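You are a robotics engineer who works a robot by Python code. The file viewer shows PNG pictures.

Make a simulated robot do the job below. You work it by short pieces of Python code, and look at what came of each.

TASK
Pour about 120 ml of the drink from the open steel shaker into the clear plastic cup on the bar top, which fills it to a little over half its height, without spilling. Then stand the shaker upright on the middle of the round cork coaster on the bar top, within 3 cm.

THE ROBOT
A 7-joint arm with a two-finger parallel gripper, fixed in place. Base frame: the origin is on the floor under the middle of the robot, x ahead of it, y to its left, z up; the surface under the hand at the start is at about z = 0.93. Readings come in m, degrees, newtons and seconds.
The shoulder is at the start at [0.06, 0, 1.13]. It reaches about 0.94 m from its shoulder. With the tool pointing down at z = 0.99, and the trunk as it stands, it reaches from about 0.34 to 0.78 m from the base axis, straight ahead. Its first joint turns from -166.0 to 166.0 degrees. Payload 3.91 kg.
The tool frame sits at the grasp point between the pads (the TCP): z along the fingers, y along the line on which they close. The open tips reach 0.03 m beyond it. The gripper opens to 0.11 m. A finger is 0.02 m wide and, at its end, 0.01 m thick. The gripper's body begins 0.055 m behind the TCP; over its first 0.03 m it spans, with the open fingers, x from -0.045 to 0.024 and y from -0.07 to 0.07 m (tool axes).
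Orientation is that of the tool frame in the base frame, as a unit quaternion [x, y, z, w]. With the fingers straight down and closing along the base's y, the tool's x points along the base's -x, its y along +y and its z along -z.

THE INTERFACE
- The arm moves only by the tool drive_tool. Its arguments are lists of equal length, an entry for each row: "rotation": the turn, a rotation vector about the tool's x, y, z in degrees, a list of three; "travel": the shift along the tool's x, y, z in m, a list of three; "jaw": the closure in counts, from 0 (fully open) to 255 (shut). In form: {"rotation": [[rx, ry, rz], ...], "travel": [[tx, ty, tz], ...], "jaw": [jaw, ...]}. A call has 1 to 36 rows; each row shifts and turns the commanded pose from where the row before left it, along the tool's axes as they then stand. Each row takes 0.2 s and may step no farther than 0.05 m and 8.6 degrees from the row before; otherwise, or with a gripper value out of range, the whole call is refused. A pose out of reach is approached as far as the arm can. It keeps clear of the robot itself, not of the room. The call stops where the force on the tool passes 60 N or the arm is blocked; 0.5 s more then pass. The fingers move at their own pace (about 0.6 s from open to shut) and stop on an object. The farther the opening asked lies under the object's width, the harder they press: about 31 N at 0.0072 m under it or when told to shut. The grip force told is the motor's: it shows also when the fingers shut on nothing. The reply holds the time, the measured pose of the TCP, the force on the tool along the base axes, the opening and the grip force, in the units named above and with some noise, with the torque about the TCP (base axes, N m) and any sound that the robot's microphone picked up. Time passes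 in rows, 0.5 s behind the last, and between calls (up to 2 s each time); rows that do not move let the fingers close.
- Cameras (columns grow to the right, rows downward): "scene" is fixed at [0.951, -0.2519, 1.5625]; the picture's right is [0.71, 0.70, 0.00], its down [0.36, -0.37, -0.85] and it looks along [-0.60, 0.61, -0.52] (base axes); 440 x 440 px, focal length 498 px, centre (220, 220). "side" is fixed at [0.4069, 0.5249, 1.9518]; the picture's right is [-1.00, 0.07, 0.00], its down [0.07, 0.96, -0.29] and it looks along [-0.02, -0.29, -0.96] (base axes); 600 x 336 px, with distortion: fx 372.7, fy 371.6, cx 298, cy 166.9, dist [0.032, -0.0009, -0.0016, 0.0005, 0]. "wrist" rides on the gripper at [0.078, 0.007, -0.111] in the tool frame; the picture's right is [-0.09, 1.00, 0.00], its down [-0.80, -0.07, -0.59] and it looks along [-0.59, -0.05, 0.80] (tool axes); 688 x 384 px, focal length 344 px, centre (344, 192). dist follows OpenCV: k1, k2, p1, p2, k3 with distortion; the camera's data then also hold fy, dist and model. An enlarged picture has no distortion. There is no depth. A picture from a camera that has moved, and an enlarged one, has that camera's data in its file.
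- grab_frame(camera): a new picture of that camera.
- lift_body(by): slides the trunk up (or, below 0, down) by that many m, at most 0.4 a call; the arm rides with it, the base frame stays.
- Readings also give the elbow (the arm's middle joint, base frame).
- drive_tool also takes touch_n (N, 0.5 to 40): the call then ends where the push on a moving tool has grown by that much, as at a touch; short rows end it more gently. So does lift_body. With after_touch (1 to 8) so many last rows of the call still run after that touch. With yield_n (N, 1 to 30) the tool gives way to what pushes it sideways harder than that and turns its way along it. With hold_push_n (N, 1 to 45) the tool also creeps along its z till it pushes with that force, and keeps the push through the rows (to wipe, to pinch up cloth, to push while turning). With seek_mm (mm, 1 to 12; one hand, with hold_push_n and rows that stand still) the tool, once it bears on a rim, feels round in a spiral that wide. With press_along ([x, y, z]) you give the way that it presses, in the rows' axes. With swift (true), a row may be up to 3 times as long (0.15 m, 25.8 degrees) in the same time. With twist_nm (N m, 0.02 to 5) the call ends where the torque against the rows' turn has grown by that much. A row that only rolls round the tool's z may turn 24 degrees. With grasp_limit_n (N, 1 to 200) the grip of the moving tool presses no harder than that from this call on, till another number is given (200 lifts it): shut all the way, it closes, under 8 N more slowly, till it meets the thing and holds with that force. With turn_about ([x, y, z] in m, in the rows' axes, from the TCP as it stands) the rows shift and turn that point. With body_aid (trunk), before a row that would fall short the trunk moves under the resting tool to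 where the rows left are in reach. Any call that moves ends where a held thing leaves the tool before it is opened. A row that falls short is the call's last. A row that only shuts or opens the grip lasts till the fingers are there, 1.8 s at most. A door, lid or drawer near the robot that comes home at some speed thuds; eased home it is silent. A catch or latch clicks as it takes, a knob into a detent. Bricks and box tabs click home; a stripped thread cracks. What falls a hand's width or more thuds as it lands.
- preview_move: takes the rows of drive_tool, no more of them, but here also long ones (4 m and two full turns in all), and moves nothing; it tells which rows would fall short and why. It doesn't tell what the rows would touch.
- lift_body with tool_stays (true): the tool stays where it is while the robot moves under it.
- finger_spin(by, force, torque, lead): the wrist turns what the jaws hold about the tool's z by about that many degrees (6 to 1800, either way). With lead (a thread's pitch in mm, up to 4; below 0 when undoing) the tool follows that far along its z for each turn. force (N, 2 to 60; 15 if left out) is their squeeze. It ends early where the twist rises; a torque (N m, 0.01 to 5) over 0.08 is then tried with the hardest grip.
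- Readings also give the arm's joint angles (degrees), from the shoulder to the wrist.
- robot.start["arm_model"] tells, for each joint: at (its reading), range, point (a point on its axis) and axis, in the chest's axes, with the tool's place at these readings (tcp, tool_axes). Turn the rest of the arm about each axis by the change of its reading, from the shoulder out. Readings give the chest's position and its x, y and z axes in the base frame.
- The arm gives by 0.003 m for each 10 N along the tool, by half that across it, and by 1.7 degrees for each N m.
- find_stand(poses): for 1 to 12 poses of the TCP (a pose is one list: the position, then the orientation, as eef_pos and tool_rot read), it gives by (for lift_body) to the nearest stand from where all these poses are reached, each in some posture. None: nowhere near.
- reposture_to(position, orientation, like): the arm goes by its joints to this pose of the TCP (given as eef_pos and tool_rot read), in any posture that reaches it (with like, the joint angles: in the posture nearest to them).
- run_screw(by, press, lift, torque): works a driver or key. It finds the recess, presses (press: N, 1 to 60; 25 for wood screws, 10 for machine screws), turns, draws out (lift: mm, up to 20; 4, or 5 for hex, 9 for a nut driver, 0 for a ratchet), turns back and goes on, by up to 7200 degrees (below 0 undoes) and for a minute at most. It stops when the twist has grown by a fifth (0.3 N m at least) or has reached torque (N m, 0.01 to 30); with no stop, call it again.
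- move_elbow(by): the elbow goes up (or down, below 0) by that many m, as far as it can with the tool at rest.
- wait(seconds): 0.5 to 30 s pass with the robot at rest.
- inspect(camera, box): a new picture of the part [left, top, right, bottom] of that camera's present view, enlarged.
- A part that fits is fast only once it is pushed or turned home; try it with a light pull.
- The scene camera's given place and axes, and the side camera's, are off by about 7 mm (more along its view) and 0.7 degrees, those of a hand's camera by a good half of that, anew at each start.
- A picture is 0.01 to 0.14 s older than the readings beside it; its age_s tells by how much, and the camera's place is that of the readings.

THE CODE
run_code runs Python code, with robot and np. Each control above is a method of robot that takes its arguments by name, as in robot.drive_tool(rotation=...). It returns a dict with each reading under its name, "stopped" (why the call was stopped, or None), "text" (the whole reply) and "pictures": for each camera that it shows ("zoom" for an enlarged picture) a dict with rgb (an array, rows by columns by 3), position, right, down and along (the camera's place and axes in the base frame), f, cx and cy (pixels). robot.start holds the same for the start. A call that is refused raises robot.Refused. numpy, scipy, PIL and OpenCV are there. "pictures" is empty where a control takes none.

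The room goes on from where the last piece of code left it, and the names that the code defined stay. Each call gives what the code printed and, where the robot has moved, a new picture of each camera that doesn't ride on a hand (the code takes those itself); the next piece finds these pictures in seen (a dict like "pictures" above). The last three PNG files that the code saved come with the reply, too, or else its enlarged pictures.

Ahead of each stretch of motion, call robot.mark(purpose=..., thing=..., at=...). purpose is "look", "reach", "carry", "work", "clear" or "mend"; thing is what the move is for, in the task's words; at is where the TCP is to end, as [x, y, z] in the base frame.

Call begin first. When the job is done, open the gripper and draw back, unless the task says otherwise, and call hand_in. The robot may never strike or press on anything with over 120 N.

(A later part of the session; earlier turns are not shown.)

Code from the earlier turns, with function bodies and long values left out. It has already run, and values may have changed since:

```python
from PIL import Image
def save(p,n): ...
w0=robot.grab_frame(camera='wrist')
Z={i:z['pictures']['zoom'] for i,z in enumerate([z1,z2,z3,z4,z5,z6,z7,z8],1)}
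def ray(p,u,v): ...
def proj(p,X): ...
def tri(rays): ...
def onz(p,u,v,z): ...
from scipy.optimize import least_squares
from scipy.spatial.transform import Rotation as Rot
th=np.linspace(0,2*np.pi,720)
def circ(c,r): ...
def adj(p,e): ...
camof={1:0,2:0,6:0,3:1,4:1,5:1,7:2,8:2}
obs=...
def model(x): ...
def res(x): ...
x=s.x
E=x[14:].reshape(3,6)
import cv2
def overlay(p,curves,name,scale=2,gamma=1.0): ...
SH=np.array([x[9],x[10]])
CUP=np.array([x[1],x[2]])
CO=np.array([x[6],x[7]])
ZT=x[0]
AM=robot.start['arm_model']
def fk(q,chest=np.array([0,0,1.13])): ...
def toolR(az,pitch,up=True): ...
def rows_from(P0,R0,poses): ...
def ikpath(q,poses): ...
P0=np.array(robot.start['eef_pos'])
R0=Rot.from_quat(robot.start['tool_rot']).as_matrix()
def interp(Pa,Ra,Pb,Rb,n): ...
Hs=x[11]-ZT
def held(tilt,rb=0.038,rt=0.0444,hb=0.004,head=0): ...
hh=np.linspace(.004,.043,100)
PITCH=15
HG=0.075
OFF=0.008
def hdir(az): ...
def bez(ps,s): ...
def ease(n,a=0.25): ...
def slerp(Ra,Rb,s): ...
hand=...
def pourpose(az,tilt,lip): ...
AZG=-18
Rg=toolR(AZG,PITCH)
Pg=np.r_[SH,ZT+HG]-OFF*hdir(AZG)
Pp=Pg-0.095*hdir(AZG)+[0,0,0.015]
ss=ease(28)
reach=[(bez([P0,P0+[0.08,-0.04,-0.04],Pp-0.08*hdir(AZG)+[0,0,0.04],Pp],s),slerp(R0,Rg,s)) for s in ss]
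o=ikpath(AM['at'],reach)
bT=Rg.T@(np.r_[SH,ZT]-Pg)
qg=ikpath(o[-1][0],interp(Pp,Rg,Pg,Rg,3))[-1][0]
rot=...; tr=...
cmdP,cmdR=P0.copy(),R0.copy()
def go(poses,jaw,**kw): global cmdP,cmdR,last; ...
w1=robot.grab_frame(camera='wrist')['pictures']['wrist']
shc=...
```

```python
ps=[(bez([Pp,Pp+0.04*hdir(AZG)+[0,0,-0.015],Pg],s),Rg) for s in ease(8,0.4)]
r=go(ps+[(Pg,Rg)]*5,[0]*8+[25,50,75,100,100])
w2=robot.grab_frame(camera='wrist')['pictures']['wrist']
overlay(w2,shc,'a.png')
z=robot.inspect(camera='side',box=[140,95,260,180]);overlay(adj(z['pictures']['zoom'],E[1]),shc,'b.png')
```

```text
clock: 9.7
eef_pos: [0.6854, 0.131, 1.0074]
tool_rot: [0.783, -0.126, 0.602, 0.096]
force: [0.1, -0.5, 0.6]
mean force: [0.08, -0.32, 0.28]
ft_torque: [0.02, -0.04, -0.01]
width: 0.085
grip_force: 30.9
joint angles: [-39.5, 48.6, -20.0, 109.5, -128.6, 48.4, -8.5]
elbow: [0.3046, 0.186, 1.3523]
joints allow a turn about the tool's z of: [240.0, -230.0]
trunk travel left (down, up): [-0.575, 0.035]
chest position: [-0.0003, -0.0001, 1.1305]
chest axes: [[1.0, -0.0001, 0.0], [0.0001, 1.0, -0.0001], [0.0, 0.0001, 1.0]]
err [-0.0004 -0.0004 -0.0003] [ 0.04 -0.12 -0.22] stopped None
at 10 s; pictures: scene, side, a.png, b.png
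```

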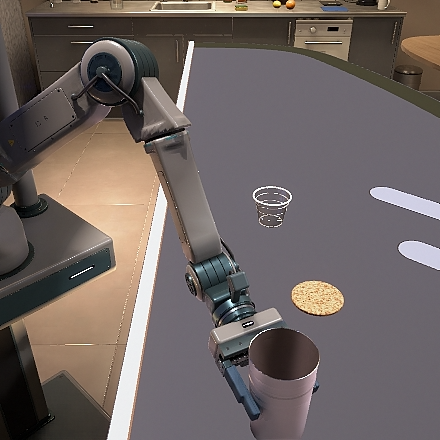

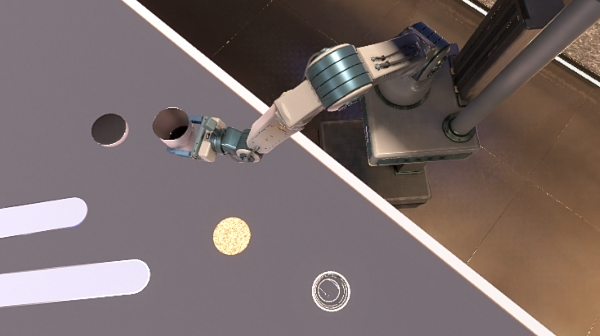

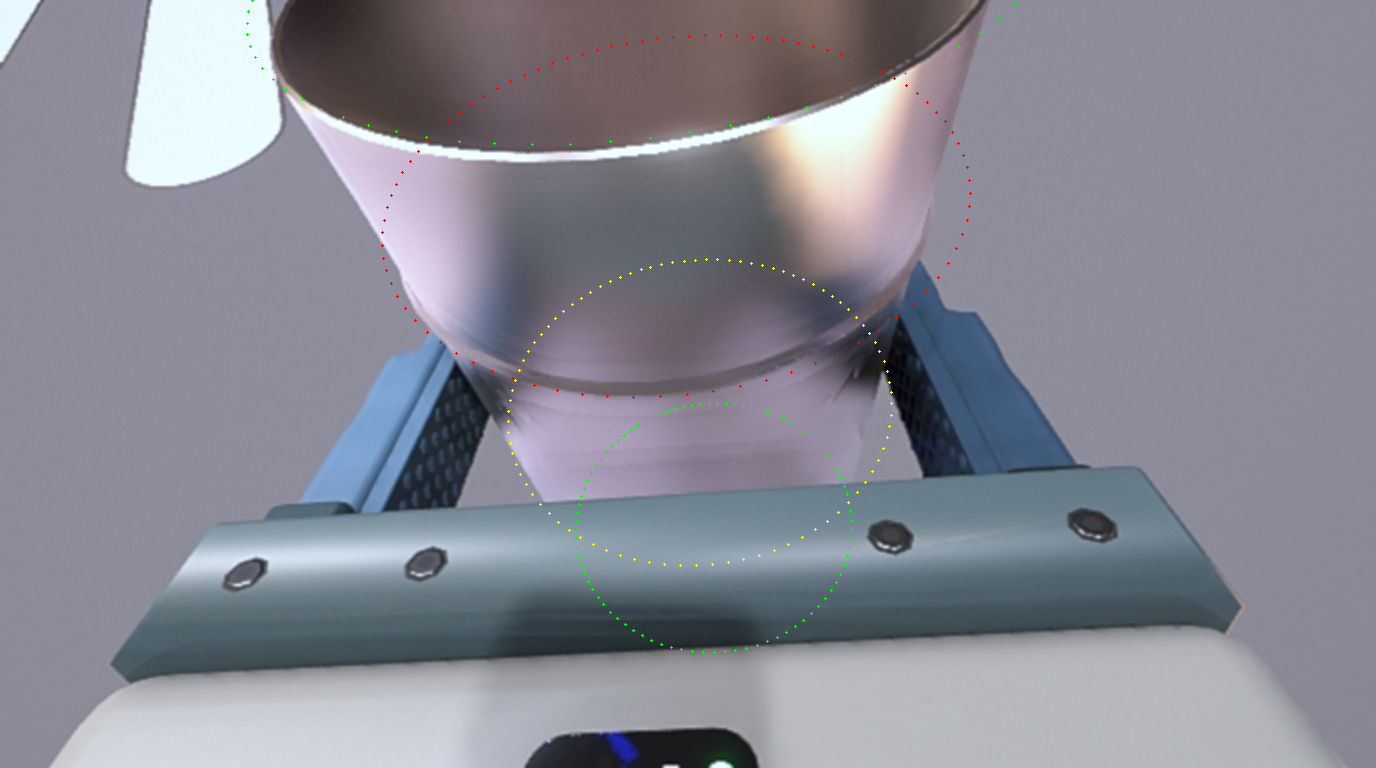

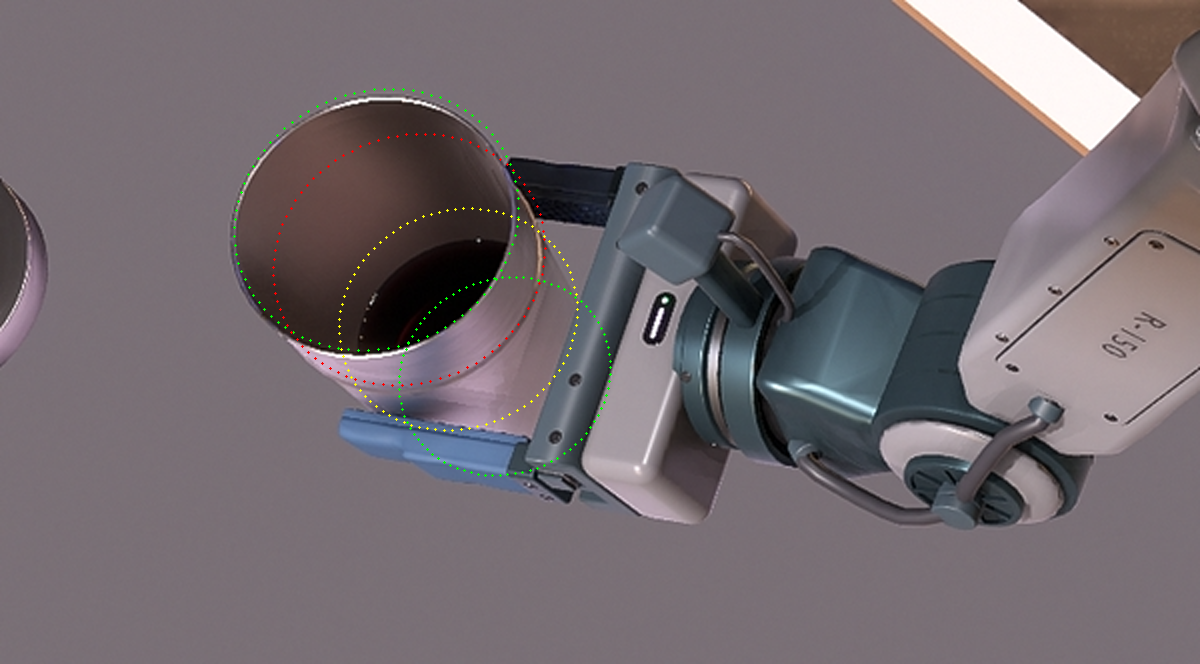

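```python
AZP=10;D=hdir(AZP+90);ZR=x[3]
bT=Rg.T@(np.r_[SH,ZT]-Pg);bT[1]=0
aT=Rg.T@np.array([0,0,1.])
t2=np.linspace(0,2*np.pi,48,endpoint=False)
shpts=np.array([Rg.T@np.array([(0.039+.0064*h/Hs)*np.cos(t),(0.039+.0064*h/Hs)*np.sin(t),h])+bT for h in np.linspace(0,Hs,30) for t in t2])
cuppts=np.array([[CUP[0]+r*np.cos(t),CUP[1]+r*np.sin(t),z] for r,z in[(.0456,ZR),(.039,ZR-.02),(.034,ZR-.045)] for t in np.linspace(0,2*np.pi,90)])
from scipy.spatial import cKDTree
kc=cKDTree(cuppts)
def check(ps,q):
    o=ikpath(q,ps)
    for (P,R),(q,e) in zip(ps,o):
        W=shpts@R.T+P;H=hand@R.T+P
        print(np.round(P,3),'tilt',round(np.degrees(np.arccos(min(1,(R@aT)[2]))),1),'sh-table',round(W[:,2].min()-ZT,3),'sh-cup',round(kc.query(W)[0].min(),3),'hand-table',round(H[:,2].min()-ZT,3),'hand-cup',round(kc.query(H)[0].min(),3),np.round(q),round(e,1))
    rot,tr=rows_from(cmdP,cmdR,ps);print('max step',np.linalg.norm(rot,axis=1).max(),np.linalg.norm(tr,axis=1).max())
def lipat(t):
    up=np.interp(t,[55,68,80],[0.038,0.022,0.016]);back=np.interp(t,[55,68,80],[0.022,0.016,0.014])
    return np.r_[CUP,ZR+up]-back*D
Pe,Re=pourpose(AZP,55,lipat(55))
def sm(s,a,b): u=np.clip((s-a)/(b-a),0,1);return u*u*(3-2*u)
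carry=[]
for s in ease(30,0.3):
    az=AZG+(AZP-AZG)*sm(s,0.05,0.9);t=55*sm(s,0.45,1.05)/sm(1,0.45,1.05)
    R=Rot.from_rotvec(-hdir(az)*np.radians(t)).as_matrix()@toolR(az,PITCH)
    carry.append((bez([Pg,Pg+[0,0,0.10],Pe+[0.09,-0.12,0.025],Pe],s),R))
check(carry,last['joint angles'])
```

```text
[0.686 0.131 1.009] tilt 0.0 sh-table 0.001 sh-cup 0.477 hand-table 0.047 hand-cup 0.376 [ -40.   48.  -20.  110. -129.   48.   -9.] 0.0
[0.686 0.132 1.012] tilt 0.0 sh-table 0.004 sh-cup 0.477 hand-table 0.05 hand-cup 0.376 [ -40.   48.  -20.  110. -129.   48.   -9.] 0.0
[0.685 0.132 1.017] tilt 0.0 sh-table 0.009 sh-cup 0.477 hand-table 0.055 hand-cup 0.375 [ -40.   47.  -20.  110. -128.   48.  -10.] 0.0
[0.683 0.133 1.023] tilt 0.0 sh-table 0.016 sh-cup 0.475 hand-table 0.062 hand-cup 0.373 [ -40.   46.  -20.  110. -128.   47.  -10.] 0.0
[0.68  0.136 1.031] tilt 0.0 sh-table 0.023 sh-cup 0.471 hand-table 0.069 hand-cup 0.369 [ -41.   45.  -20.  111. -127.   47.  -11.] 0.0
[0.675 0.14  1.038] tilt 0.0 sh-table 0.03 sh-cup 0.465 hand-table 0.076 hand-cup 0.363 [ -41.   44.  -21.  112. -127.   47.  -12.] 0.0
[0.668 0.146 1.045] tilt 0.0 sh-table 0.038 sh-cup 0.456 hand-table 0.083 hand-cup 0.354 [ -42.   42.  -20.  113. -127.   47.  -12.] 0.0
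[0.658 0.154 1.052] tilt 0.0 sh-table 0.044 sh-cup 0.444 hand-table 0.09 hand-cup 0.343 [ -43.   41.  -20.  115. -128.   48.  -12.] 0.0
[0.646 0.163 1.057] tilt 0.0 sh-table 0.049 sh-cup 0.429 hand-table 0.095 hand-cup 0.329 [ -44.   39.  -20.  117. -128.   49.  -12.] 0.0
[0.632 0.174 1.061] tilt 0.0 sh-table 0.054 sh-cup 0.412 hand-table 0.1 hand-cup 0.314 [ -46.   38.  -19.  119. -129.   49.  -12.] 0.0
[0.617 0.187 1.065] tilt 0.0 sh-table 0.057 sh-cup 0.393 hand-table 0.103 hand-cup 0.297 [ -47.   36.  -19.  121. -129.   50.  -12.] 0.0
[0.601 0.2   1.067] tilt 0.0 sh-table 0.059 sh-cup 0.372 hand-table 0.105 hand-cup 0.278 [ -49.   35.  -18.  123. -130.   52.  -11.] 0.0
[0.583 0.215 1.068] tilt 0.0 sh-table 0.061 sh-cup 0.35 hand-table 0.106 hand-cup 0.259 [ -51.   34.  -17.  125. -130.   53.  -11.] 0.0
[0.565 0.23  1.069] tilt 0.0 sh-table 0.061 sh-cup 0.326 hand-table 0.107 hand-cup 0.239 [ -53.   33.  -16.  127. -130.   54.  -11.] 0.0
[0.546 0.247 1.069] tilt 1.1 sh-table 0.06 sh-cup 0.302 hand-table 0.105 hand-cup 0.22 [ -55.   32.  -15.  128. -129.   55.  -12.] 0.0
[0.526 0.264 1.068] tilt 3.6 sh-table 0.058 sh-cup 0.278 hand-table 0.101 hand-cup 0.2 [ -58.   32.  -14.  130. -127.   57.  -15.] 0.0
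[0.507 0.281 1.066] tilt 7.3 sh-table 0.054 sh-cup 0.254 hand-table 0.096 hand-cup 0.181 [ -61.   32.  -14.  130. -124.   58.  -19.] 0.0
[0.487 0.299 1.064] tilt 11.9 sh-table 0.05 sh-cup 0.229 hand-table 0.088 hand-cup 0.163 [ -64.   32.  -13.  130. -121.   59.  -25.] 0.0
[0.467 0.317 1.062] tilt 17.1 sh-table 0.046 sh-cup 0.202 hand-table 0.08 hand-cup 0.148 [ -67.   32.  -12.  130. -118.   61.  -31.] 0.0
[0.447 0.336 1.059] tilt 22.9 sh-table 0.042 sh-cup 0.174 hand-table 0.072 hand-cup 0.131 [ -70.   33.  -11.  129. -114.   63.  -38.] 0.0
[0.428 0.354 1.056] tilt 28.8 sh-table 0.038 sh-cup 0.146 hand-table 0.063 hand-cup 0.108 [ -73.   35.  -10.  128. -110.   64.  -45.] 0.0
[0.41  0.372 1.052] tilt 34.7 sh-table 0.036 sh-cup 0.118 hand-table 0.056 hand-cup 0.084 [ -76.   36.   -9.  126. -106.   67.  -52.] 0.0
[0.393 0.389 1.049] tilt 40.2 sh-table 0.034 sh-cup 0.092 hand-table 0.049 hand-cup 0.064 [ -78.   38.   -8.  123. -102.   69.  -59.] 0.0
[0.378 0.405 1.046] tilt 44.9 sh-table 0.032 sh-cup 0.07 hand-table 0.043 hand-cup 0.047 [-80.  40.  -8. 121. -99.  71. -65.] 0.0
[0.366 0.419 1.043] tilt 48.6 sh-table 0.031 sh-cup 0.053 hand-table 0.038 hand-cup 0.035 [-82.  41.  -7. 118. -96.  72. -70.] 0.0
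[0.355 0.431 1.04 ] tilt 51.4 sh-table 0.03 sh-cup 0.039 hand-table 0.035 hand-cup 0.028 [-83.  43.  -6. 116. -94.  74. -74.] 0.0
[0.348 0.44  1.038] tilt 53.2 sh-table 0.029 sh-cup 0.03 hand-table 0.032 hand-cup 0.023 [-84.  44.  -6. 114. -93.  75. -76.] 0.0
[0.343 0.447 1.037] tilt 54.3 sh-table 0.029 sh-cup 0.024 hand-table 0.03 hand-cup 0.022 [-84.  44.  -5. 113. -92.  76. -78.] 0.0
[0.339 0.451 1.036] tilt 54.8 sh-table 0.028 sh-cup 0.02 hand-table 0.029 hand-cup 0.021 [-85.  45.  -5. 112. -91.  76. -79.] 0.0
[0.338 0.452 1.036] tilt 55.0 sh-table 0.028 sh-cup 0.019 hand-table 0.029 hand-cup 0.021 [-85.  45.  -5. 112. -91.  76. -79.] 0.0
max step 6.0932686142543835 0.026984892187325405
at 10 s; pictures: none, as the robot has not moved
```

```python
def box(xr,yr,zr,d=0.006):
    g=[np.linspace(a,b,max(2,int((b-a)/d)+1)) for a,b in(xr,yr,zr)]
    return np.array(np.meshgrid(*g)).reshape(3,-1).T
hand=np.r_[box((-.011,.011),(.042,.058),(-.055,.03)),box((-.011,.011),(-.058,-.042),(-.055,.03)),box((-.045,.024),(-.07,.07),(-.115,-.055)),box((.055,.105),(-.015,.03),(-.14,-.09))]
def lipat(t):
    up=np.interp(t,[55,68,80],[0.045,0.023,0.016]);back=np.interp(t,[55,68,80],[0.024,0.016,0.014])
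    return np.r_[CUP,ZR+up]-back*D
Pe,Re=pourpose(AZP,55,lipat(55))
carry=[]
for s in ease(30,0.3):
    az=AZG+(AZP-AZG)*sm(s,0.05,0.9);t=55*sm(s,0.45,1.05)/sm(1,0.45,1.05)
    R=Rot.from_rotvec(-hdir(az)*np.radians(t)).as_matrix()@toolR(az,PITCH)
    carry.append((bez([Pg,Pg+[0,0,0.10],Pe+[0.09,-0.12,0.022],Pe],s),R))
fut=[pourpose(AZP,t,lipat(t)) for t in(60,65,70,75,80,84)]
gap=[min(kc.query(np.r_[shpts,hand]@R.T+P)[0].min(),(np.r_[shpts,hand]@R.T+P)[:,2].min()-ZT) for P,R in carry[6:]+fut]
print(np.round(gap,3))
if min(gap[:-6])>0.015:
    robot.mark(purpose='carry',thing='steel shaker to the clear plastic cup',at=Pe.tolist())
    r=go(carry,100)
    def shcurves(P,R):
        out=[]
        for h,rr,col in[(Hs,.0454,(0,255,0)),(0.002,.039,(0,255,0))]:
            out.append(((circ([0,0,h],rr)@Rg+bT)@R.T+P,col))
        return out
    cupc=[(circ([*CUP,ZR],.0456),(255,0,0)),(circ([*CUP,ZT+.002],.0285),(255,0,0))]
    def meas(r): return np.array(r['eef_pos']),Rot.from_quat(r['tool_rot']).as_matrix()
    def views(r,ov=True):
        global vs,vc,vw
        cv=(shcurves(*meas(r))+cupc) if ov else []
        vs=robot.inspect(camera='side',box=[270,215,400,325])['pictures']['zoom'];overlay(adj(vs,E[1]),cv,'a.png')
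        vc=robot.inspect(camera='scene',box=[185,140,315,270])['pictures']['zoom'];overlay(adj(vc,E[0]),cv,'b.png')
        vw=robot.grab_frame(camera='wrist')['pictures']['wrist'];overlay(vw,cv,'c.png')
    views(r)
```

```text
[0.038 0.044 0.05  0.055 0.058 0.061 0.062 0.063 0.063 0.06  0.057 0.053 0.05  0.046 0.043 0.041 0.039 0.038 0.037 0.031 0.026 0.024 0.023 0.022 0.021 0.015
 0.012 0.012 0.012 0.014]
clock: 16.3
eef_pos: [0.3388, 0.451, 1.0423]
tool_rot: [0.678, 0.342, 0.569, 0.317]
force: [-0.8, 0.1, -4.1]
ft_torque: [0.18, 0.16, 0.02]
width: 0.0875
grip_force: 30.8
joint angles: [-85.8, 43.8, -6.5, 112.7, -90.6, 75.3, -79.8]
elbow: [0.085, 0.289, 1.3791]
joints allow a turn about the tool's z of: [250.0, -90.0]
trunk travel left (down, up): [-0.575, 0.035]
chest position: [0.0007, -0.0001, 1.1313]
chest axes: [[1.0, 0.0, -0.0002], [0.0, 1.0, -0.0004], [0.0002, 0.0004, 1.0]]
err [-0.      0.0008 -0.0005] [0.05 0.22 0.02] stopped None
at 16 s; pictures: scene, side, a.png, b.png, c.png
```

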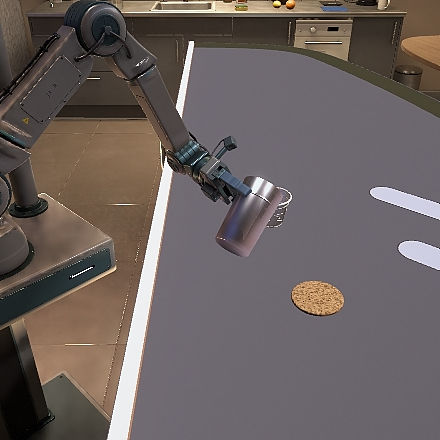

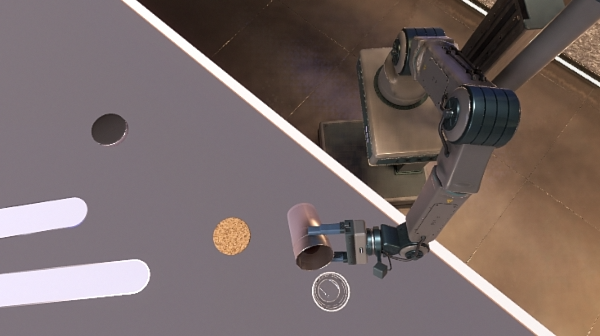

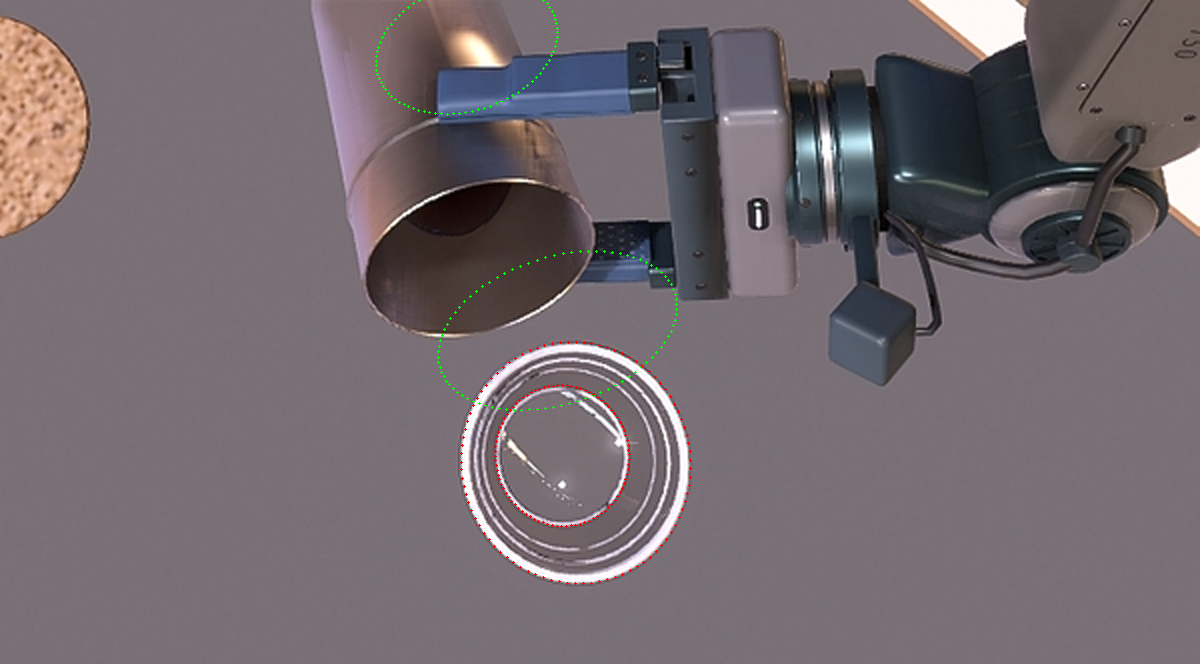

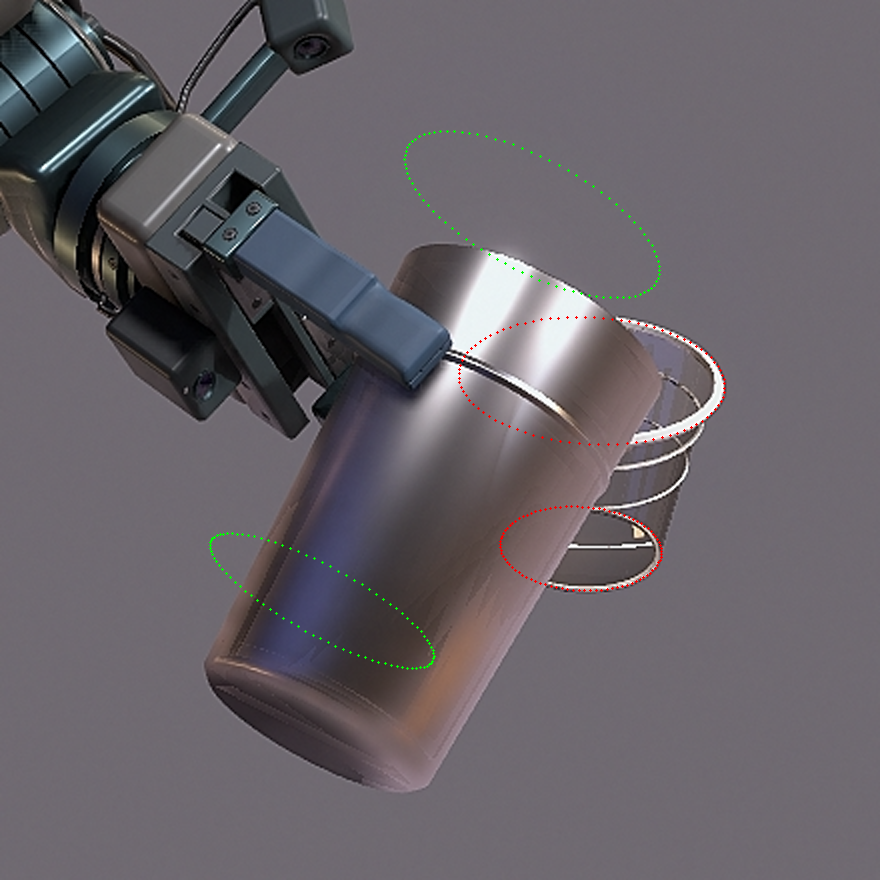

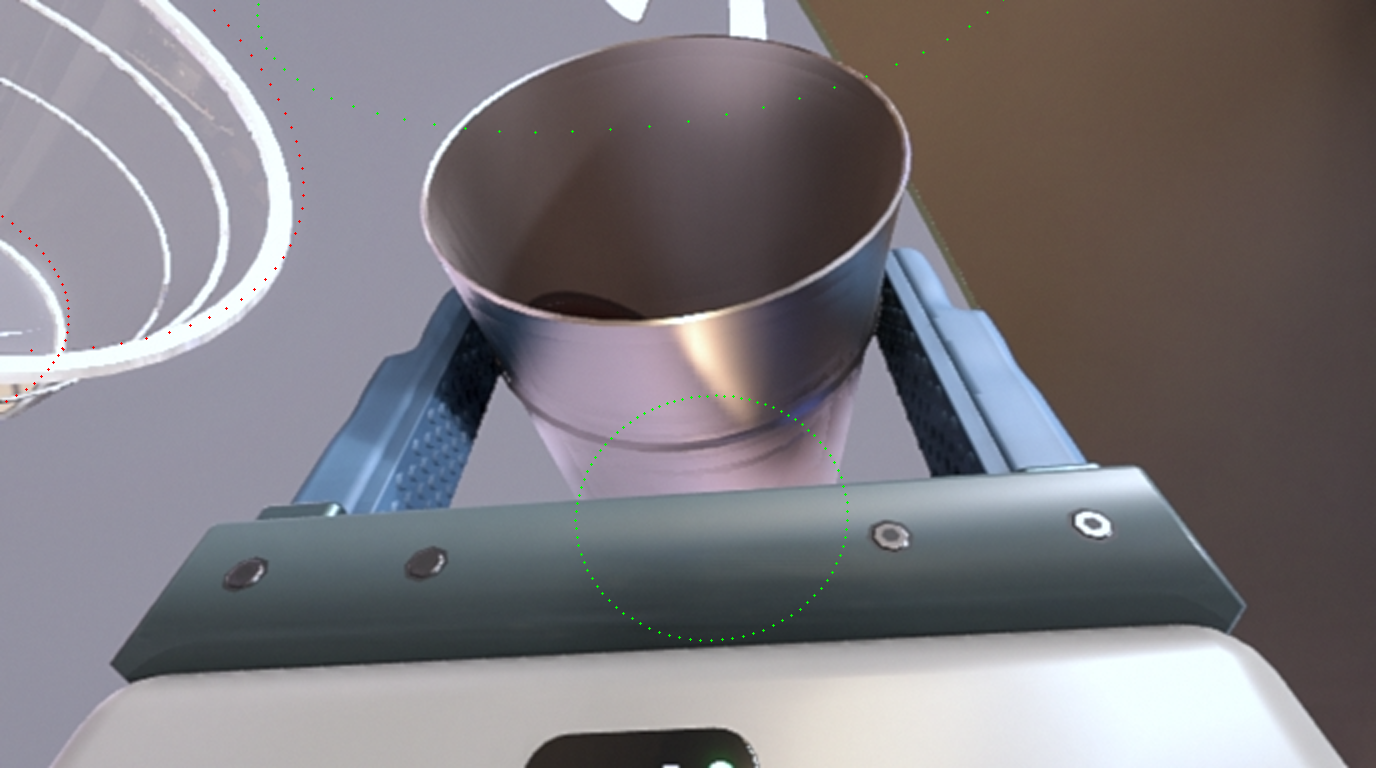

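```python
vw_a=vw;vs_a=vs;vc_a=vc;ra=last
g=robot.grab_frame(camera='wrist');print({k:v for k,v in g.items() if k!='pictures'})
vw_b=g['pictures']['wrist']
ga=cv2.cvtColor(vw_a['rgb'],cv2.COLOR_RGB2GRAY).astype(np.float32);gb=cv2.cvtColor(vw_b['rgb'],cv2.COLOR_RGB2GRAY).astype(np.float32)
print(cv2.phaseCorrelate(ga[10:230,205:460],gb[10:230,205:460]))
Image.fromarray(np.clip(np.abs(ga-gb)*5,0,255).astype(np.uint8)).save('a.png')
zs=robot.inspect(camera='side',box=[270,195,380,285])['pictures']['zoom'];overlay(zs,[],'b.png')
zc=robot.inspect(camera='scene',box=[200,160,305,265])['pictures']['zoom'];overlay(zc,[],'c.png')
```

```text
{'stopped': None, 'text': 'taken', 'taken': ''}
((-0.013314114785828224, 0.5009052141930965), 0.990641348361969)
at 16 s; pictures: a.png, b.png, c.png
```

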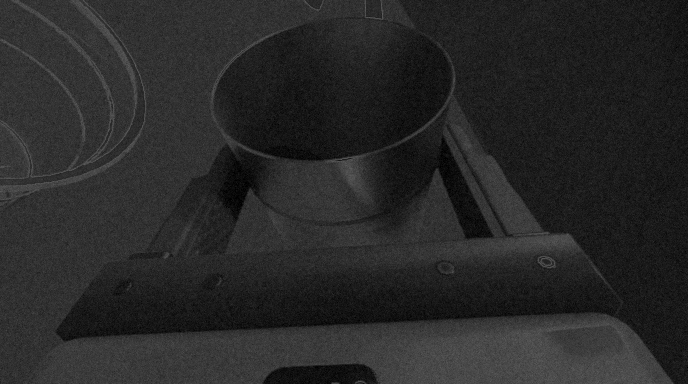

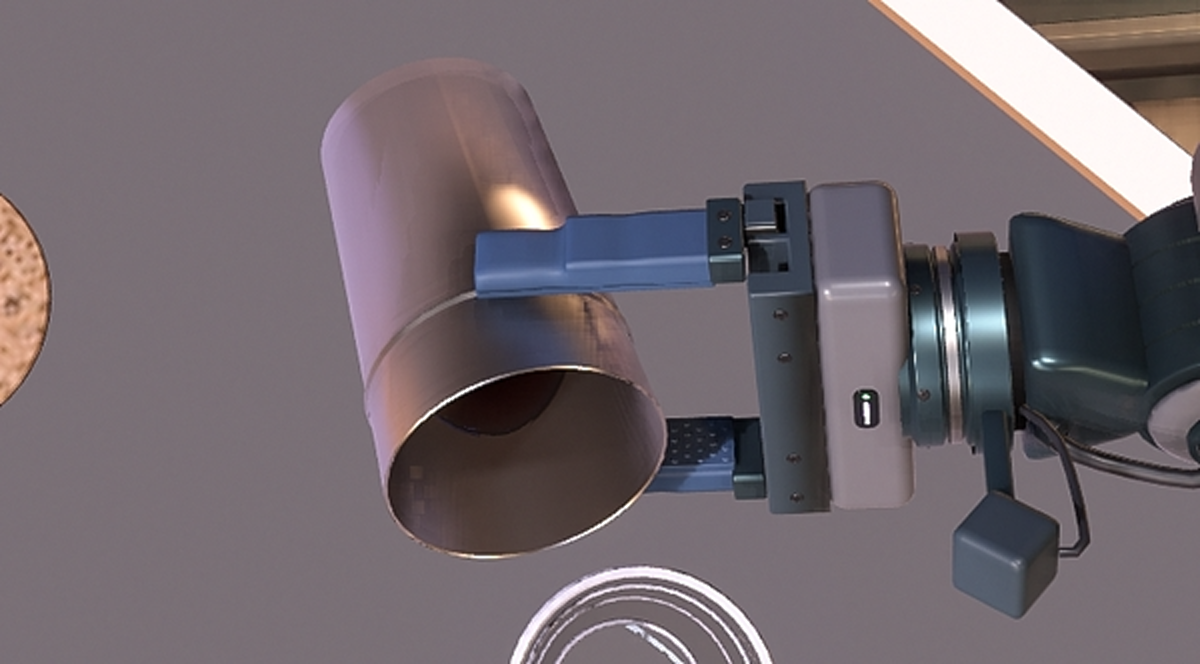

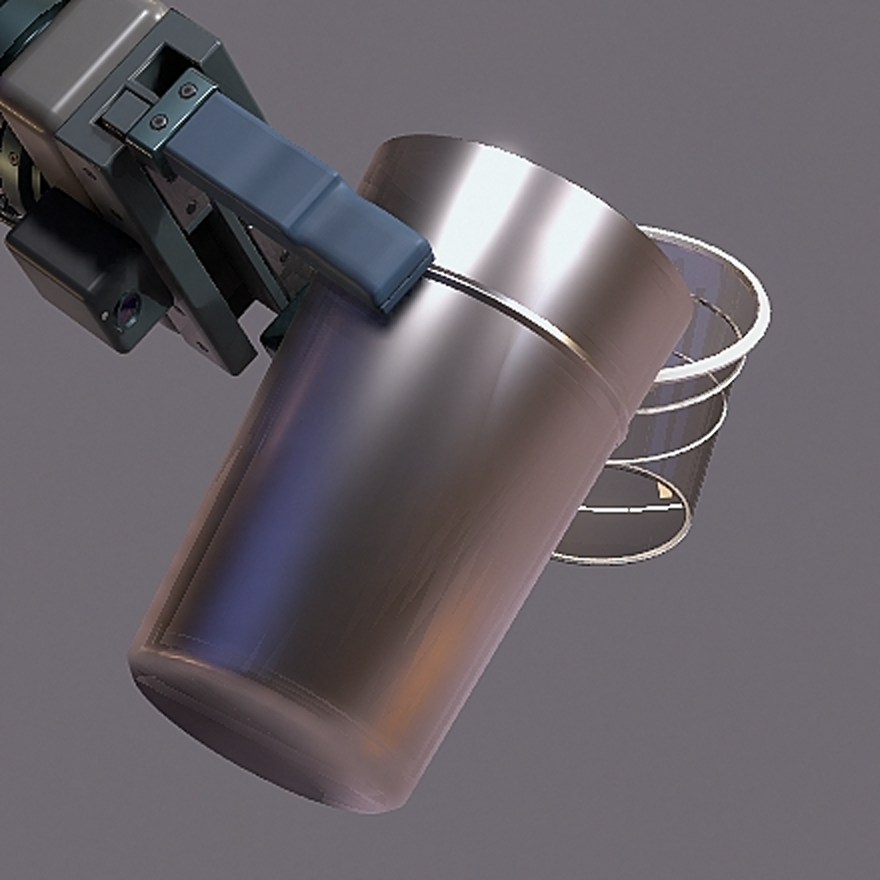

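```python
Pm,Rm=meas(last)
def frame(a):
    a=a/np.linalg.norm(a);u=np.cross(a,[0,0,1.]) if abs(a[2])<.9 else np.cross(a,[1.,0,0]);u/=np.linalg.norm(u);return u,np.cross(a,u),a
def circ3(c,a,r):
    u,v,_=frame(a);return c+r*(np.outer(np.cos(th),u)+np.outer(np.sin(th),v))
def adjw(p,e):
    M=np.c_[p['right'],p['down'],p['along']];return adj(p,np.r_[M@e[:3],M@e[3:]])
def bb(p,X):
    uv=proj(p,X);return np.array([uv[:,0].min(),uv[:,0].max(),uv[:,1].min(),uv[:,1].max()])
def dif(b,o,s): return [(a-c)/s for a,c in zip(b,o) if c is not None]
def cam(i,p,EE): return adjw(p,EE[2]) if i==2 else adj(p,EE[i])
def ptd(p,X,pts,s):
    uv=proj(p,X);out=[]
    for q in pts:
        d=np.linalg.norm(uv-q,axis=1);k=min(max(d.argmin(),1),len(uv)-2);t=uv[k+1]-uv[k-1];t/=np.linalg.norm(t)
        out.append(((q-uv[k])@[t[1],-t[0]])/s)
    return out
def shp(y): return y[:3],np.array([1,y[3],y[4]])/np.linalg.norm([1,y[3],y[4]])
def res2(xx):
    x_=xx[:32];m=model(x_);EE=x_[14:].reshape(3,6);r=[]
    for n,i,b in obs: r+=dif(bb(cam(camof[i],Z[i],EE),circ(*m[n])),b,1.5)
    for k,s in enumerate([1,1,.55]): r+=list(EE[k,:3]/(0.005*s))+list(EE[k,3:]/(np.radians(0.45)*s))
    r.append((x_[0]-0.93)/0.005)
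    c,a=shp(xx[32:]);H=x_[11]-x_[0]
    rim=circ3(Pm+Rm@c,Rm@a,x_[12]);base=circ3(Pm+Rm@(c-a*(H-.003)),Rm@a,x_[13])
    r+=dif(bb(cam(2,vw_a,EE),rim)*2,[421,912,34,324],3)
    r+=dif(bb(cam(1,zs,EE),rim)*2,[386,667,365,559],3)+dif(bb(cam(1,zs,EE),base)*2,[320,None,58,None],4)
    r+=dif(bb(cam(0,zc,EE),rim)*2,[None,693,134,None],3)+dif(bb(cam(0,zc,EE),base)*2,[128,None,None,815],4)
    # cup seen from the wrist now, shaker base seen on the way in
    r+=ptd(cam(2,vw_a,EE),circ(*m['cuprim']),np.array([[293,205],[200,0],[200,338],[60,379]])/2,2.5)
    r+=ptd(cam(2,w1,EE),circ(*m['shbase']),np.array([[700,386],[603,320],[803,305]])/2,1.5)
    return np.array(r)
y0=np.r_[x[:26],np.zeros(6),0.04,0,0.02,0,-.27]
s2=least_squares(res2,y0,x_scale=0.01);X2=s2.x
print(np.round(X2[:14],4));print(np.round(X2[14:32].reshape(3,6),4));print(np.round(s2.fun[-28:],1),s2.cost)
c,a=shp(X2[32:]);H=X2[11]-X2[0];print('rim centre in tool',c,'axis',a,'pitch',np.degrees(np.arctan2(-a[2],a[0])),'H',H)
for xx in(-.01,0,.01): print('axis at x',xx,c+a*(xx-c[0])/a[0],'below rim',(c[0]-xx)/a[0])
print('tilt',np.degrees(np.arccos((Rm@a)[2])),'lowest',circ3(Pm+Rm@(c-a*H),Rm@a,.038)[:,2].min()-X2[0])
print(np.round(np.sqrt(np.diag(np.linalg.inv(s2.jac.T@s2.jac)))[[0,1,2,3,32,33,34,35,36]],4))
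```

```text
[0.9305 0.3269 0.5601 1.0011 0.0458 0.0285 0.5733 0.4032 0.0495 0.6947 0.1277 1.0794 0.0456 0.0392]
[[ 0.0077 -0.0031 -0.0041  0.0015 -0.0032  0.0029]
 [-0.0029 -0.001  -0.004   0.0009  0.0002  0.0009]
 [ 0.001  -0.0011 -0.0019  0.0039 -0.0021  0.0002]]
[ 0.4 -0.4 -0.7  0.9 -0.5  0.   0.1  0.3  0.3 -0.7  0.1 -0.1  0.4  0.6 -0.1  0.2  0.2 -0.1  1.4 -0.4 -0.3  1.2 -2.7  0.3 -1.4  0.5 -0.2 -0.2] 15.473649374341742
rim centre in tool [ 0.03900642 -0.00103013  0.01784068] axis [ 0.96420701 -0.00579355 -0.26508729] pitch 15.372403901650465 H 0.14889993240512278
axis at x -0.01 [-0.01       -0.00073567  0.03131391] below rim 0.05082561923193674
axis at x 0 [ 0.         -0.00079576  0.02856463] below rim 0.04045440240577805
axis at x 0.01 [ 0.01       -0.00085584  0.02581535] below rim 0.030083185579619358
tilt 55.2482373312322 lowest 0.013795065830526365
[0.0015 0.0013 0.0011 0.0015 0.0012 0.001  0.0015 0.0137 0.0072]
at 16 s; pictures: none, as the robot has not moved
```

```python
rw=robot.wait(seconds=2);print(rw['text'])
vw_c=robot.grab_frame(camera='wrist')['pictures']['wrist']
def shift(pa,pb,sl=(slice(10,235),slice(205,460))):
    A=cv2.cvtColor(pa['rgb'],cv2.COLOR_RGB2GRAY).astype(np.float32)[sl];B=cv2.cvtColor(pb['rgb'],cv2.COLOR_RGB2GRAY).astype(np.float32)[sl]
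    W=np.eye(2,3,dtype=np.float32);cc,W=cv2.findTransformECC(A,B,W,cv2.MOTION_TRANSLATION);return round(cc,3),W[:,2]
print(shift(vw_a,vw_b),shift(vw_a,vw_c))
gc=cv2.cvtColor(vw_c['rgb'],cv2.COLOR_RGB2GRAY)
Image.fromarray(np.dstack([ga.astype(np.uint8),gc,gc])).resize((1376,768)).save('a.png')
```

```text
clock: 18.3
eef_pos: [0.3388, 0.451, 1.0424]
tool_rot: [0.678, 0.342, 0.569, 0.317]
force: [-0.3, -0.7, -4.5]
mean force: [-0.02, -0.23, -4.05]
ft_torque: [0.14, 0.18, 0.03]
width: 0.0875
grip_force: 31.2
joint angles: [-85.8, 43.8, -6.5, 112.7, -90.6, 75.3, -79.8]
elbow: [0.085, 0.289, 1.3791]
trunk travel left (down, up): [-0.575, 0.035]
chest position: [0.0007, -0.0001, 1.1313]
chest axes: [[1.0, 0.0, -0.0002], [0.0, 1.0, -0.0005], [0.0002, 0.0005, 1.0]]
(1.0, array([0.00090475, 0.00446474], dtype=float32)) (0.992, array([ 0.01379974, -0.08274271], dtype=float32))
at 18 s; pictures: scene, side, a.png
```

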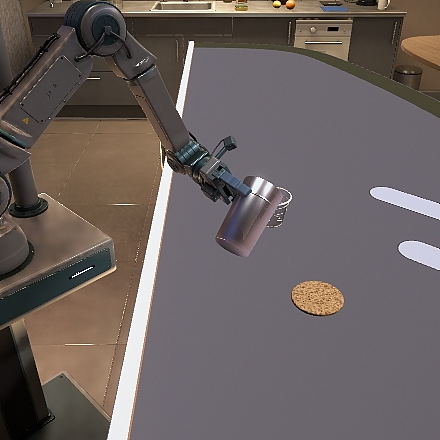

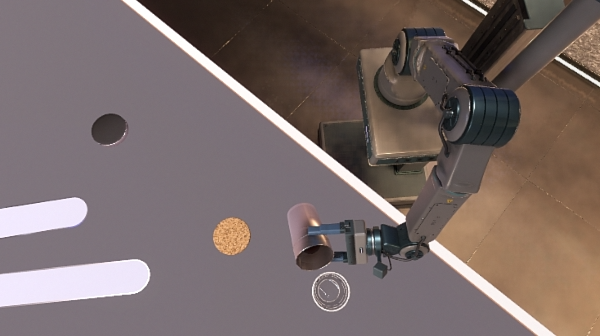

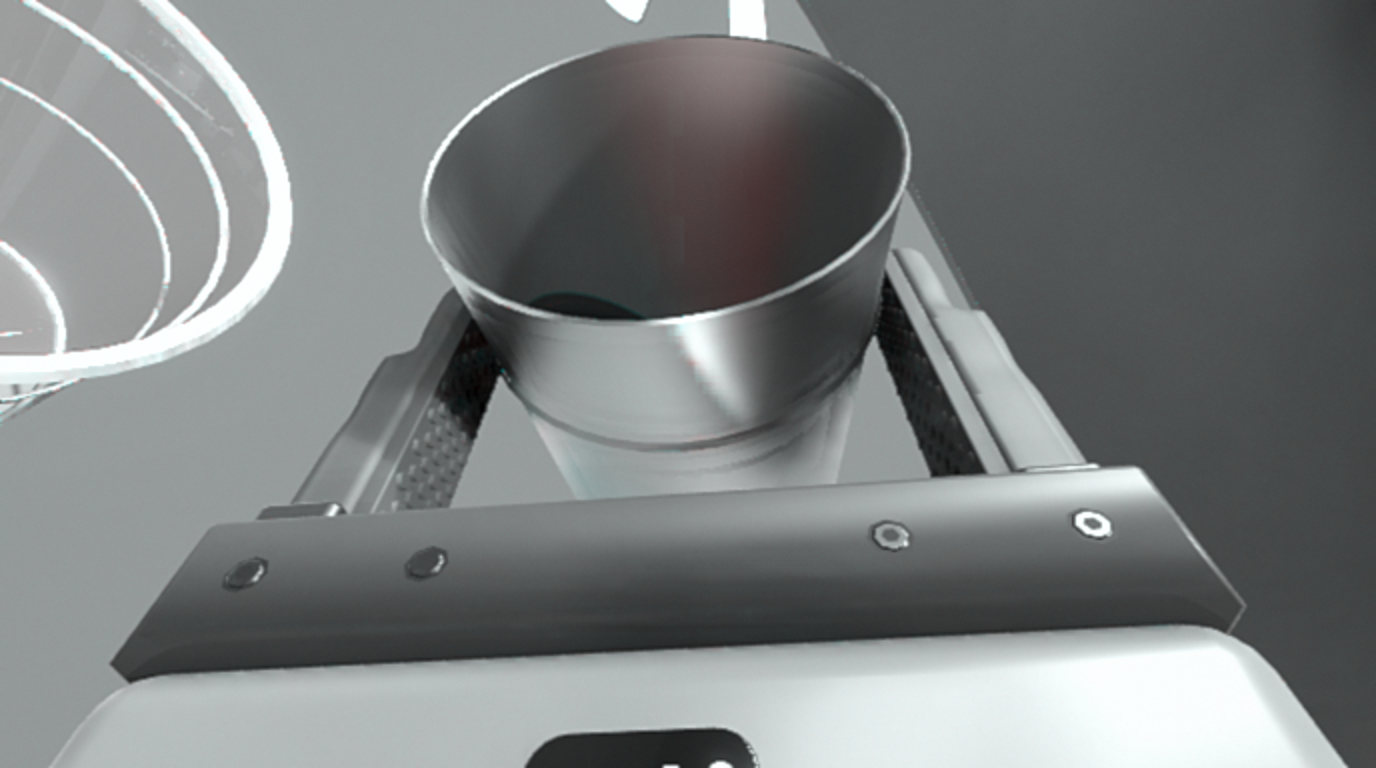

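```python
EE=X2[14:32].reshape(3,6);ZT=X2[0];CUP=X2[1:3].copy();ZR=X2[3];CO=X2[6:8].copy();Hs=H
cT,aT=shp(X2[32:]);cT=cT.copy();cT[1]=-0.0005;aT=aT.copy();aT[1]=0;aT/=np.linalg.norm(aT)
PITCH=np.degrees(np.arctan2(-aT[2],aT[0]));bT=cT-aT*Hs
Rs=toolR(0,PITCH)
shpts=np.array([Rs.T@np.array([(0.039+.0066*h/Hs)*np.cos(t),(0.039+.0066*h/Hs)*np.sin(t),h])+bT for h in np.linspace(0,Hs,50) for t in t2])
hand=np.concatenate([box((-.011,.011),(.044,.055),(0,.03),.003),box((-.011,.011),(-.055,-.044),(0,.03),.003),box((-.011,.011),(.044,.061),(-.055,0),.004),box((-.011,.011),(-.061,-.044),(-.055,0),.004),box((-.045,.024),(-.07,.07),(-.115,-.055)),box((.055,.105),(-.015,.03),(-.14,-.09))])
cuppts=np.array([[CUP[0]+r*np.cos(t),CUP[1]+r*np.sin(t),z] for r,z in[(.0458,ZR),(.042,ZR),(.039,ZR-.02),(.034,ZR-.045)] for t in np.linspace(0,2*np.pi,120)]);kc=cKDTree(cuppts)
def shcurves(P,R): return [(circ3(P+R@cT,R@aT,.0456),(0,255,0)),(circ3(P+R@(bT+.003*aT),R@aT,.039),(0,255,0))]
cupc=[(circ([*CUP,ZR],.0458),(255,0,0)),(circ([*CUP,ZT+.002],.0285),(255,0,0))]
from scipy.optimize import brentq
def liqcurve(P,R,V):
    a=R@aT;t=np.degrees(np.arccos(a[2]));hd=brentq(lambda h:held(t,head=h)-V,-.1,.05)
    u=np.array([0,0,-1.]);u=u-a*(u@a);u/=np.linalg.norm(u);v=np.cross(a,u);b=P+R@bT
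    zl=(b+a*Hs+u*.0444)[2]+hd;pts=[]
    for f in np.linspace(-1.6,1.6,720):
        e=u*np.cos(f)+v*np.sin(f);p0=b+e*.038;dd=a+e*.0064/Hs;pts.append(p0+dd*(zl-p0[2])/dd[2])
    return np.array(pts)
zl=robot.inspect(camera='side',box=[285,235,345,275])['pictures']['zoom']
overlay(cam(1,zl,EE),shcurves(Pm,Rm)+[(liqcurve(Pm,Rm,V),c_) for V,c_ in[(160,(0,255,255)),(190,(255,255,0)),(220,(255,0,255))]],'a.png',gamma=.6)
def lipat(t):
    up=np.interp(t,[55,66,72,80],[0.045,0.034,0.030,0.025]);back=np.interp(t,[55,68,80],[0.024,0.016,0.014])
    return np.r_[CUP,ZR+up]-back*D
Pt,Rt=pourpose(AZP,66,lipat(66))
seg=[(cmdP+(Pt-cmdP)*s+[0,0,0.010*np.sin(np.pi*s)],slerp(cmdR,Rt,s)) for s in ease(10,.45)]
check(seg+[pourpose(AZP,t,lipat(t)) for t in(70,74,78,82)],rw['joint angles'])
```

```text
[0.338 0.451 1.044] tilt 55.3 sh-table 0.015 sh-cup 0.027 hand-table 0.039 hand-cup 0.019 [-86.  44.  -7. 112. -91.  76. -80.] 0.0
[0.336 0.454 1.048] tilt 56.1 sh-table 0.02 sh-cup 0.028 hand-table 0.043 hand-cup 0.017 [-86.  44.  -6. 112. -90.  76. -82.] 0.0
[0.333 0.459 1.053] tilt 57.3 sh-table 0.027 sh-cup 0.029 hand-table 0.048 hand-cup 0.015 [-86.  43.  -6. 111. -89.  77. -84.] 0.0
[0.329 0.464 1.059] tilt 58.9 sh-table 0.035 sh-cup 0.03 hand-table 0.053 hand-cup 0.015 [-87.  43.  -6. 110. -89.  77. -87.] 0.0
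[0.325 0.47  1.063] tilt 60.5 sh-table 0.041 sh-cup 0.03 hand-table 0.057 hand-cup 0.015 [-87.  44.  -6. 109. -88.  78. -90.] 0.0
[0.321 0.476 1.065] tilt 62.1 sh-table 0.045 sh-cup 0.029 hand-table 0.059 hand-cup 0.014 [-88.  44.  -6. 107. -87.  79. -92.] 0.0
[0.317 0.482 1.065] tilt 63.7 sh-table 0.048 sh-cup 0.026 hand-table 0.059 hand-cup 0.012 [-88.  45.  -6. 106. -87.  80. -94.] 0.0
[0.314 0.486 1.064] tilt 64.9 sh-table 0.049 sh-cup 0.023 hand-table 0.058 hand-cup 0.01 [-88.  45.  -5. 105. -86.  80. -96.] 0.0
[0.312 0.489 1.064] tilt 65.7 sh-table 0.049 sh-cup 0.021 hand-table 0.057 hand-cup 0.008 [-89.  46.  -5. 104. -86.  81. -97.] 0.0
[0.311 0.491 1.063] tilt 66.0 sh-table 0.05 sh-cup 0.021 hand-table 0.057 hand-cup 0.008 [-89.  46.  -5. 104. -86.  81. -97.] 0.0
[0.311 0.494 1.064] tilt 70.0 sh-table 0.057 sh-cup 0.02 hand-table 0.058 hand-cup 0.007 [ -89.   47.   -5.  103.  -86.   82. -102.] 0.0
[0.31  0.497 1.064] tilt 74.0 sh-table 0.064 sh-cup 0.02 hand-table 0.059 hand-cup 0.006 [ -89.   47.   -6.  102.  -86.   83. -106.] 0.0
[0.31  0.5   1.065] tilt 78.0 sh-table 0.072 sh-cup 0.02 hand-table 0.06 hand-cup 0.006 [ -89.   48.   -6.  101.  -86.   84. -110.] 0.0
[0.309 0.503 1.067] tilt 82.0 sh-table 0.081 sh-cup 0.021 hand-table 0.063 hand-cup 0.006 [ -90.   49.   -6.  100.  -86.   85. -114.] 0.0
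max step 4.000000000000021 0.008793647189340842
at 18 s; pictures: a.png
```

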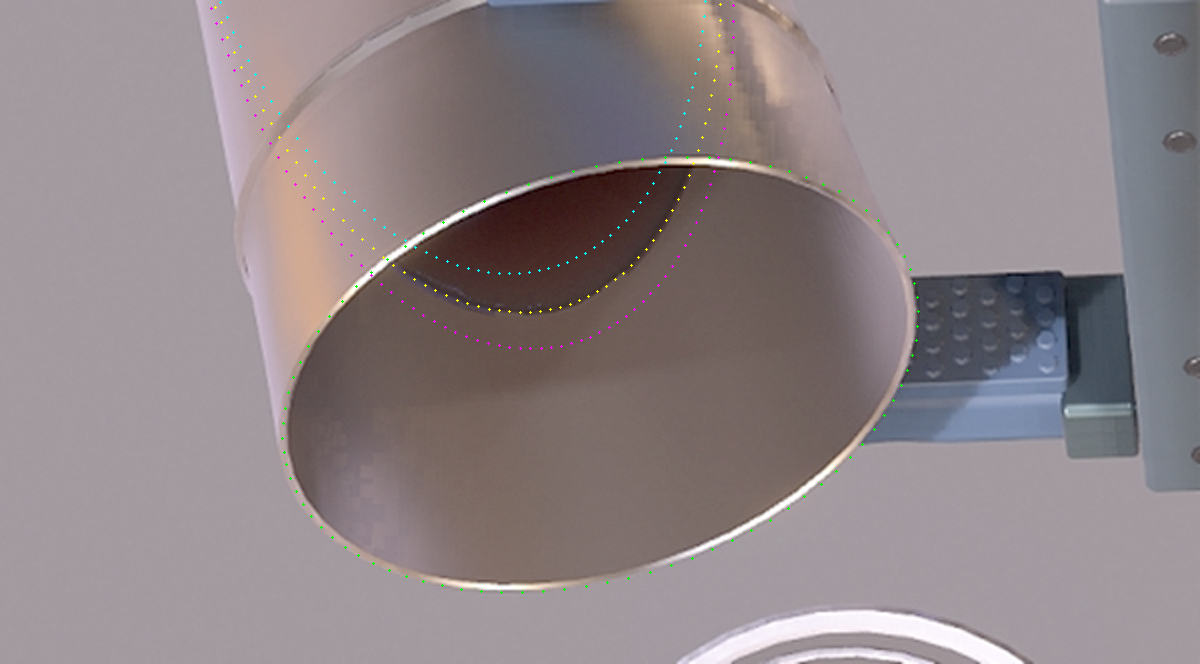

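```python
def lipat(t):
    up=np.interp(t,[55,66,72,80],[0.047,0.037,0.033,0.028]);back=np.interp(t,[55,66,80],[0.024,0.016,0.013])
    return np.r_[CUP,ZR+up]-back*D
Pt,Rt=pourpose(AZP,66,lipat(66))
seg=[(cmdP+(Pt-cmdP)*s+[0,0,0.008*np.sin(np.pi*s)],slerp(cmdR,Rt,s)) for s in ease(10,.45)]
robot.mark(purpose='work',thing='pour the drink from the steel shaker into the clear plastic cup',at=pourpose(AZP,79,lipat(79))[0].tolist())
r=go(seg+[seg[-1]]*4,100)
def views(r,Vs=(190,)):
    global vs,vc,vw
    P,R=meas(r);cv=shcurves(P,R)+cupc
    vs=robot.inspect(camera='side',box=[290,255,370,318])['pictures']['zoom'];overlay(cam(1,vs,EE),cv+[(liqcurve(P,R,V),(255,255,0)) for V in Vs],'a.png',gamma=.8)
    vc=robot.inspect(camera='scene',box=[225,155,305,235])['pictures']['zoom'];overlay(cam(0,vc,EE),cv,'b.png')
    vw=robot.grab_frame(camera='wrist')['pictures']['wrist'];overlay(cam(2,vw,EE),cv,'c.png')
    print('tilt',np.degrees(np.arccos((R@aT)[2])))
views(r)
```

```text
clock: 21.9
eef_pos: [0.3101, 0.4912, 1.066]
tool_rot: [0.636, 0.387, 0.544, 0.387]
force: [0.5, -0.2, -4.4]
mean force: [0.33, 0.2, -3.83]
ft_torque: [0.19, 0.13, -0.01]
width: 0.0875
grip_force: 30.8
joint angles: [-88.6, 45.5, -5.2, 104.0, -85.6, 81.0, -97.7]
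elbow: [0.073, 0.2974, 1.3702]
joints allow a turn about the tool's z of: [270.0, -70.0]
trunk travel left (down, up): [-0.575, 0.035]
chest position: [0.0006, -0.0001, 1.1313]
chest axes: [[1.0, 0.0, -0.0001], [0.0, 1.0, -0.0004], [0.0001, 0.0004, 1.0]]
err [-0.0009 -0.0005 -0.0003] [ 0.02  0.04 -0.01] stopped None
tilt 65.97214766866253
at 22 s; pictures: scene, side, a.png, b.png, c.png
```

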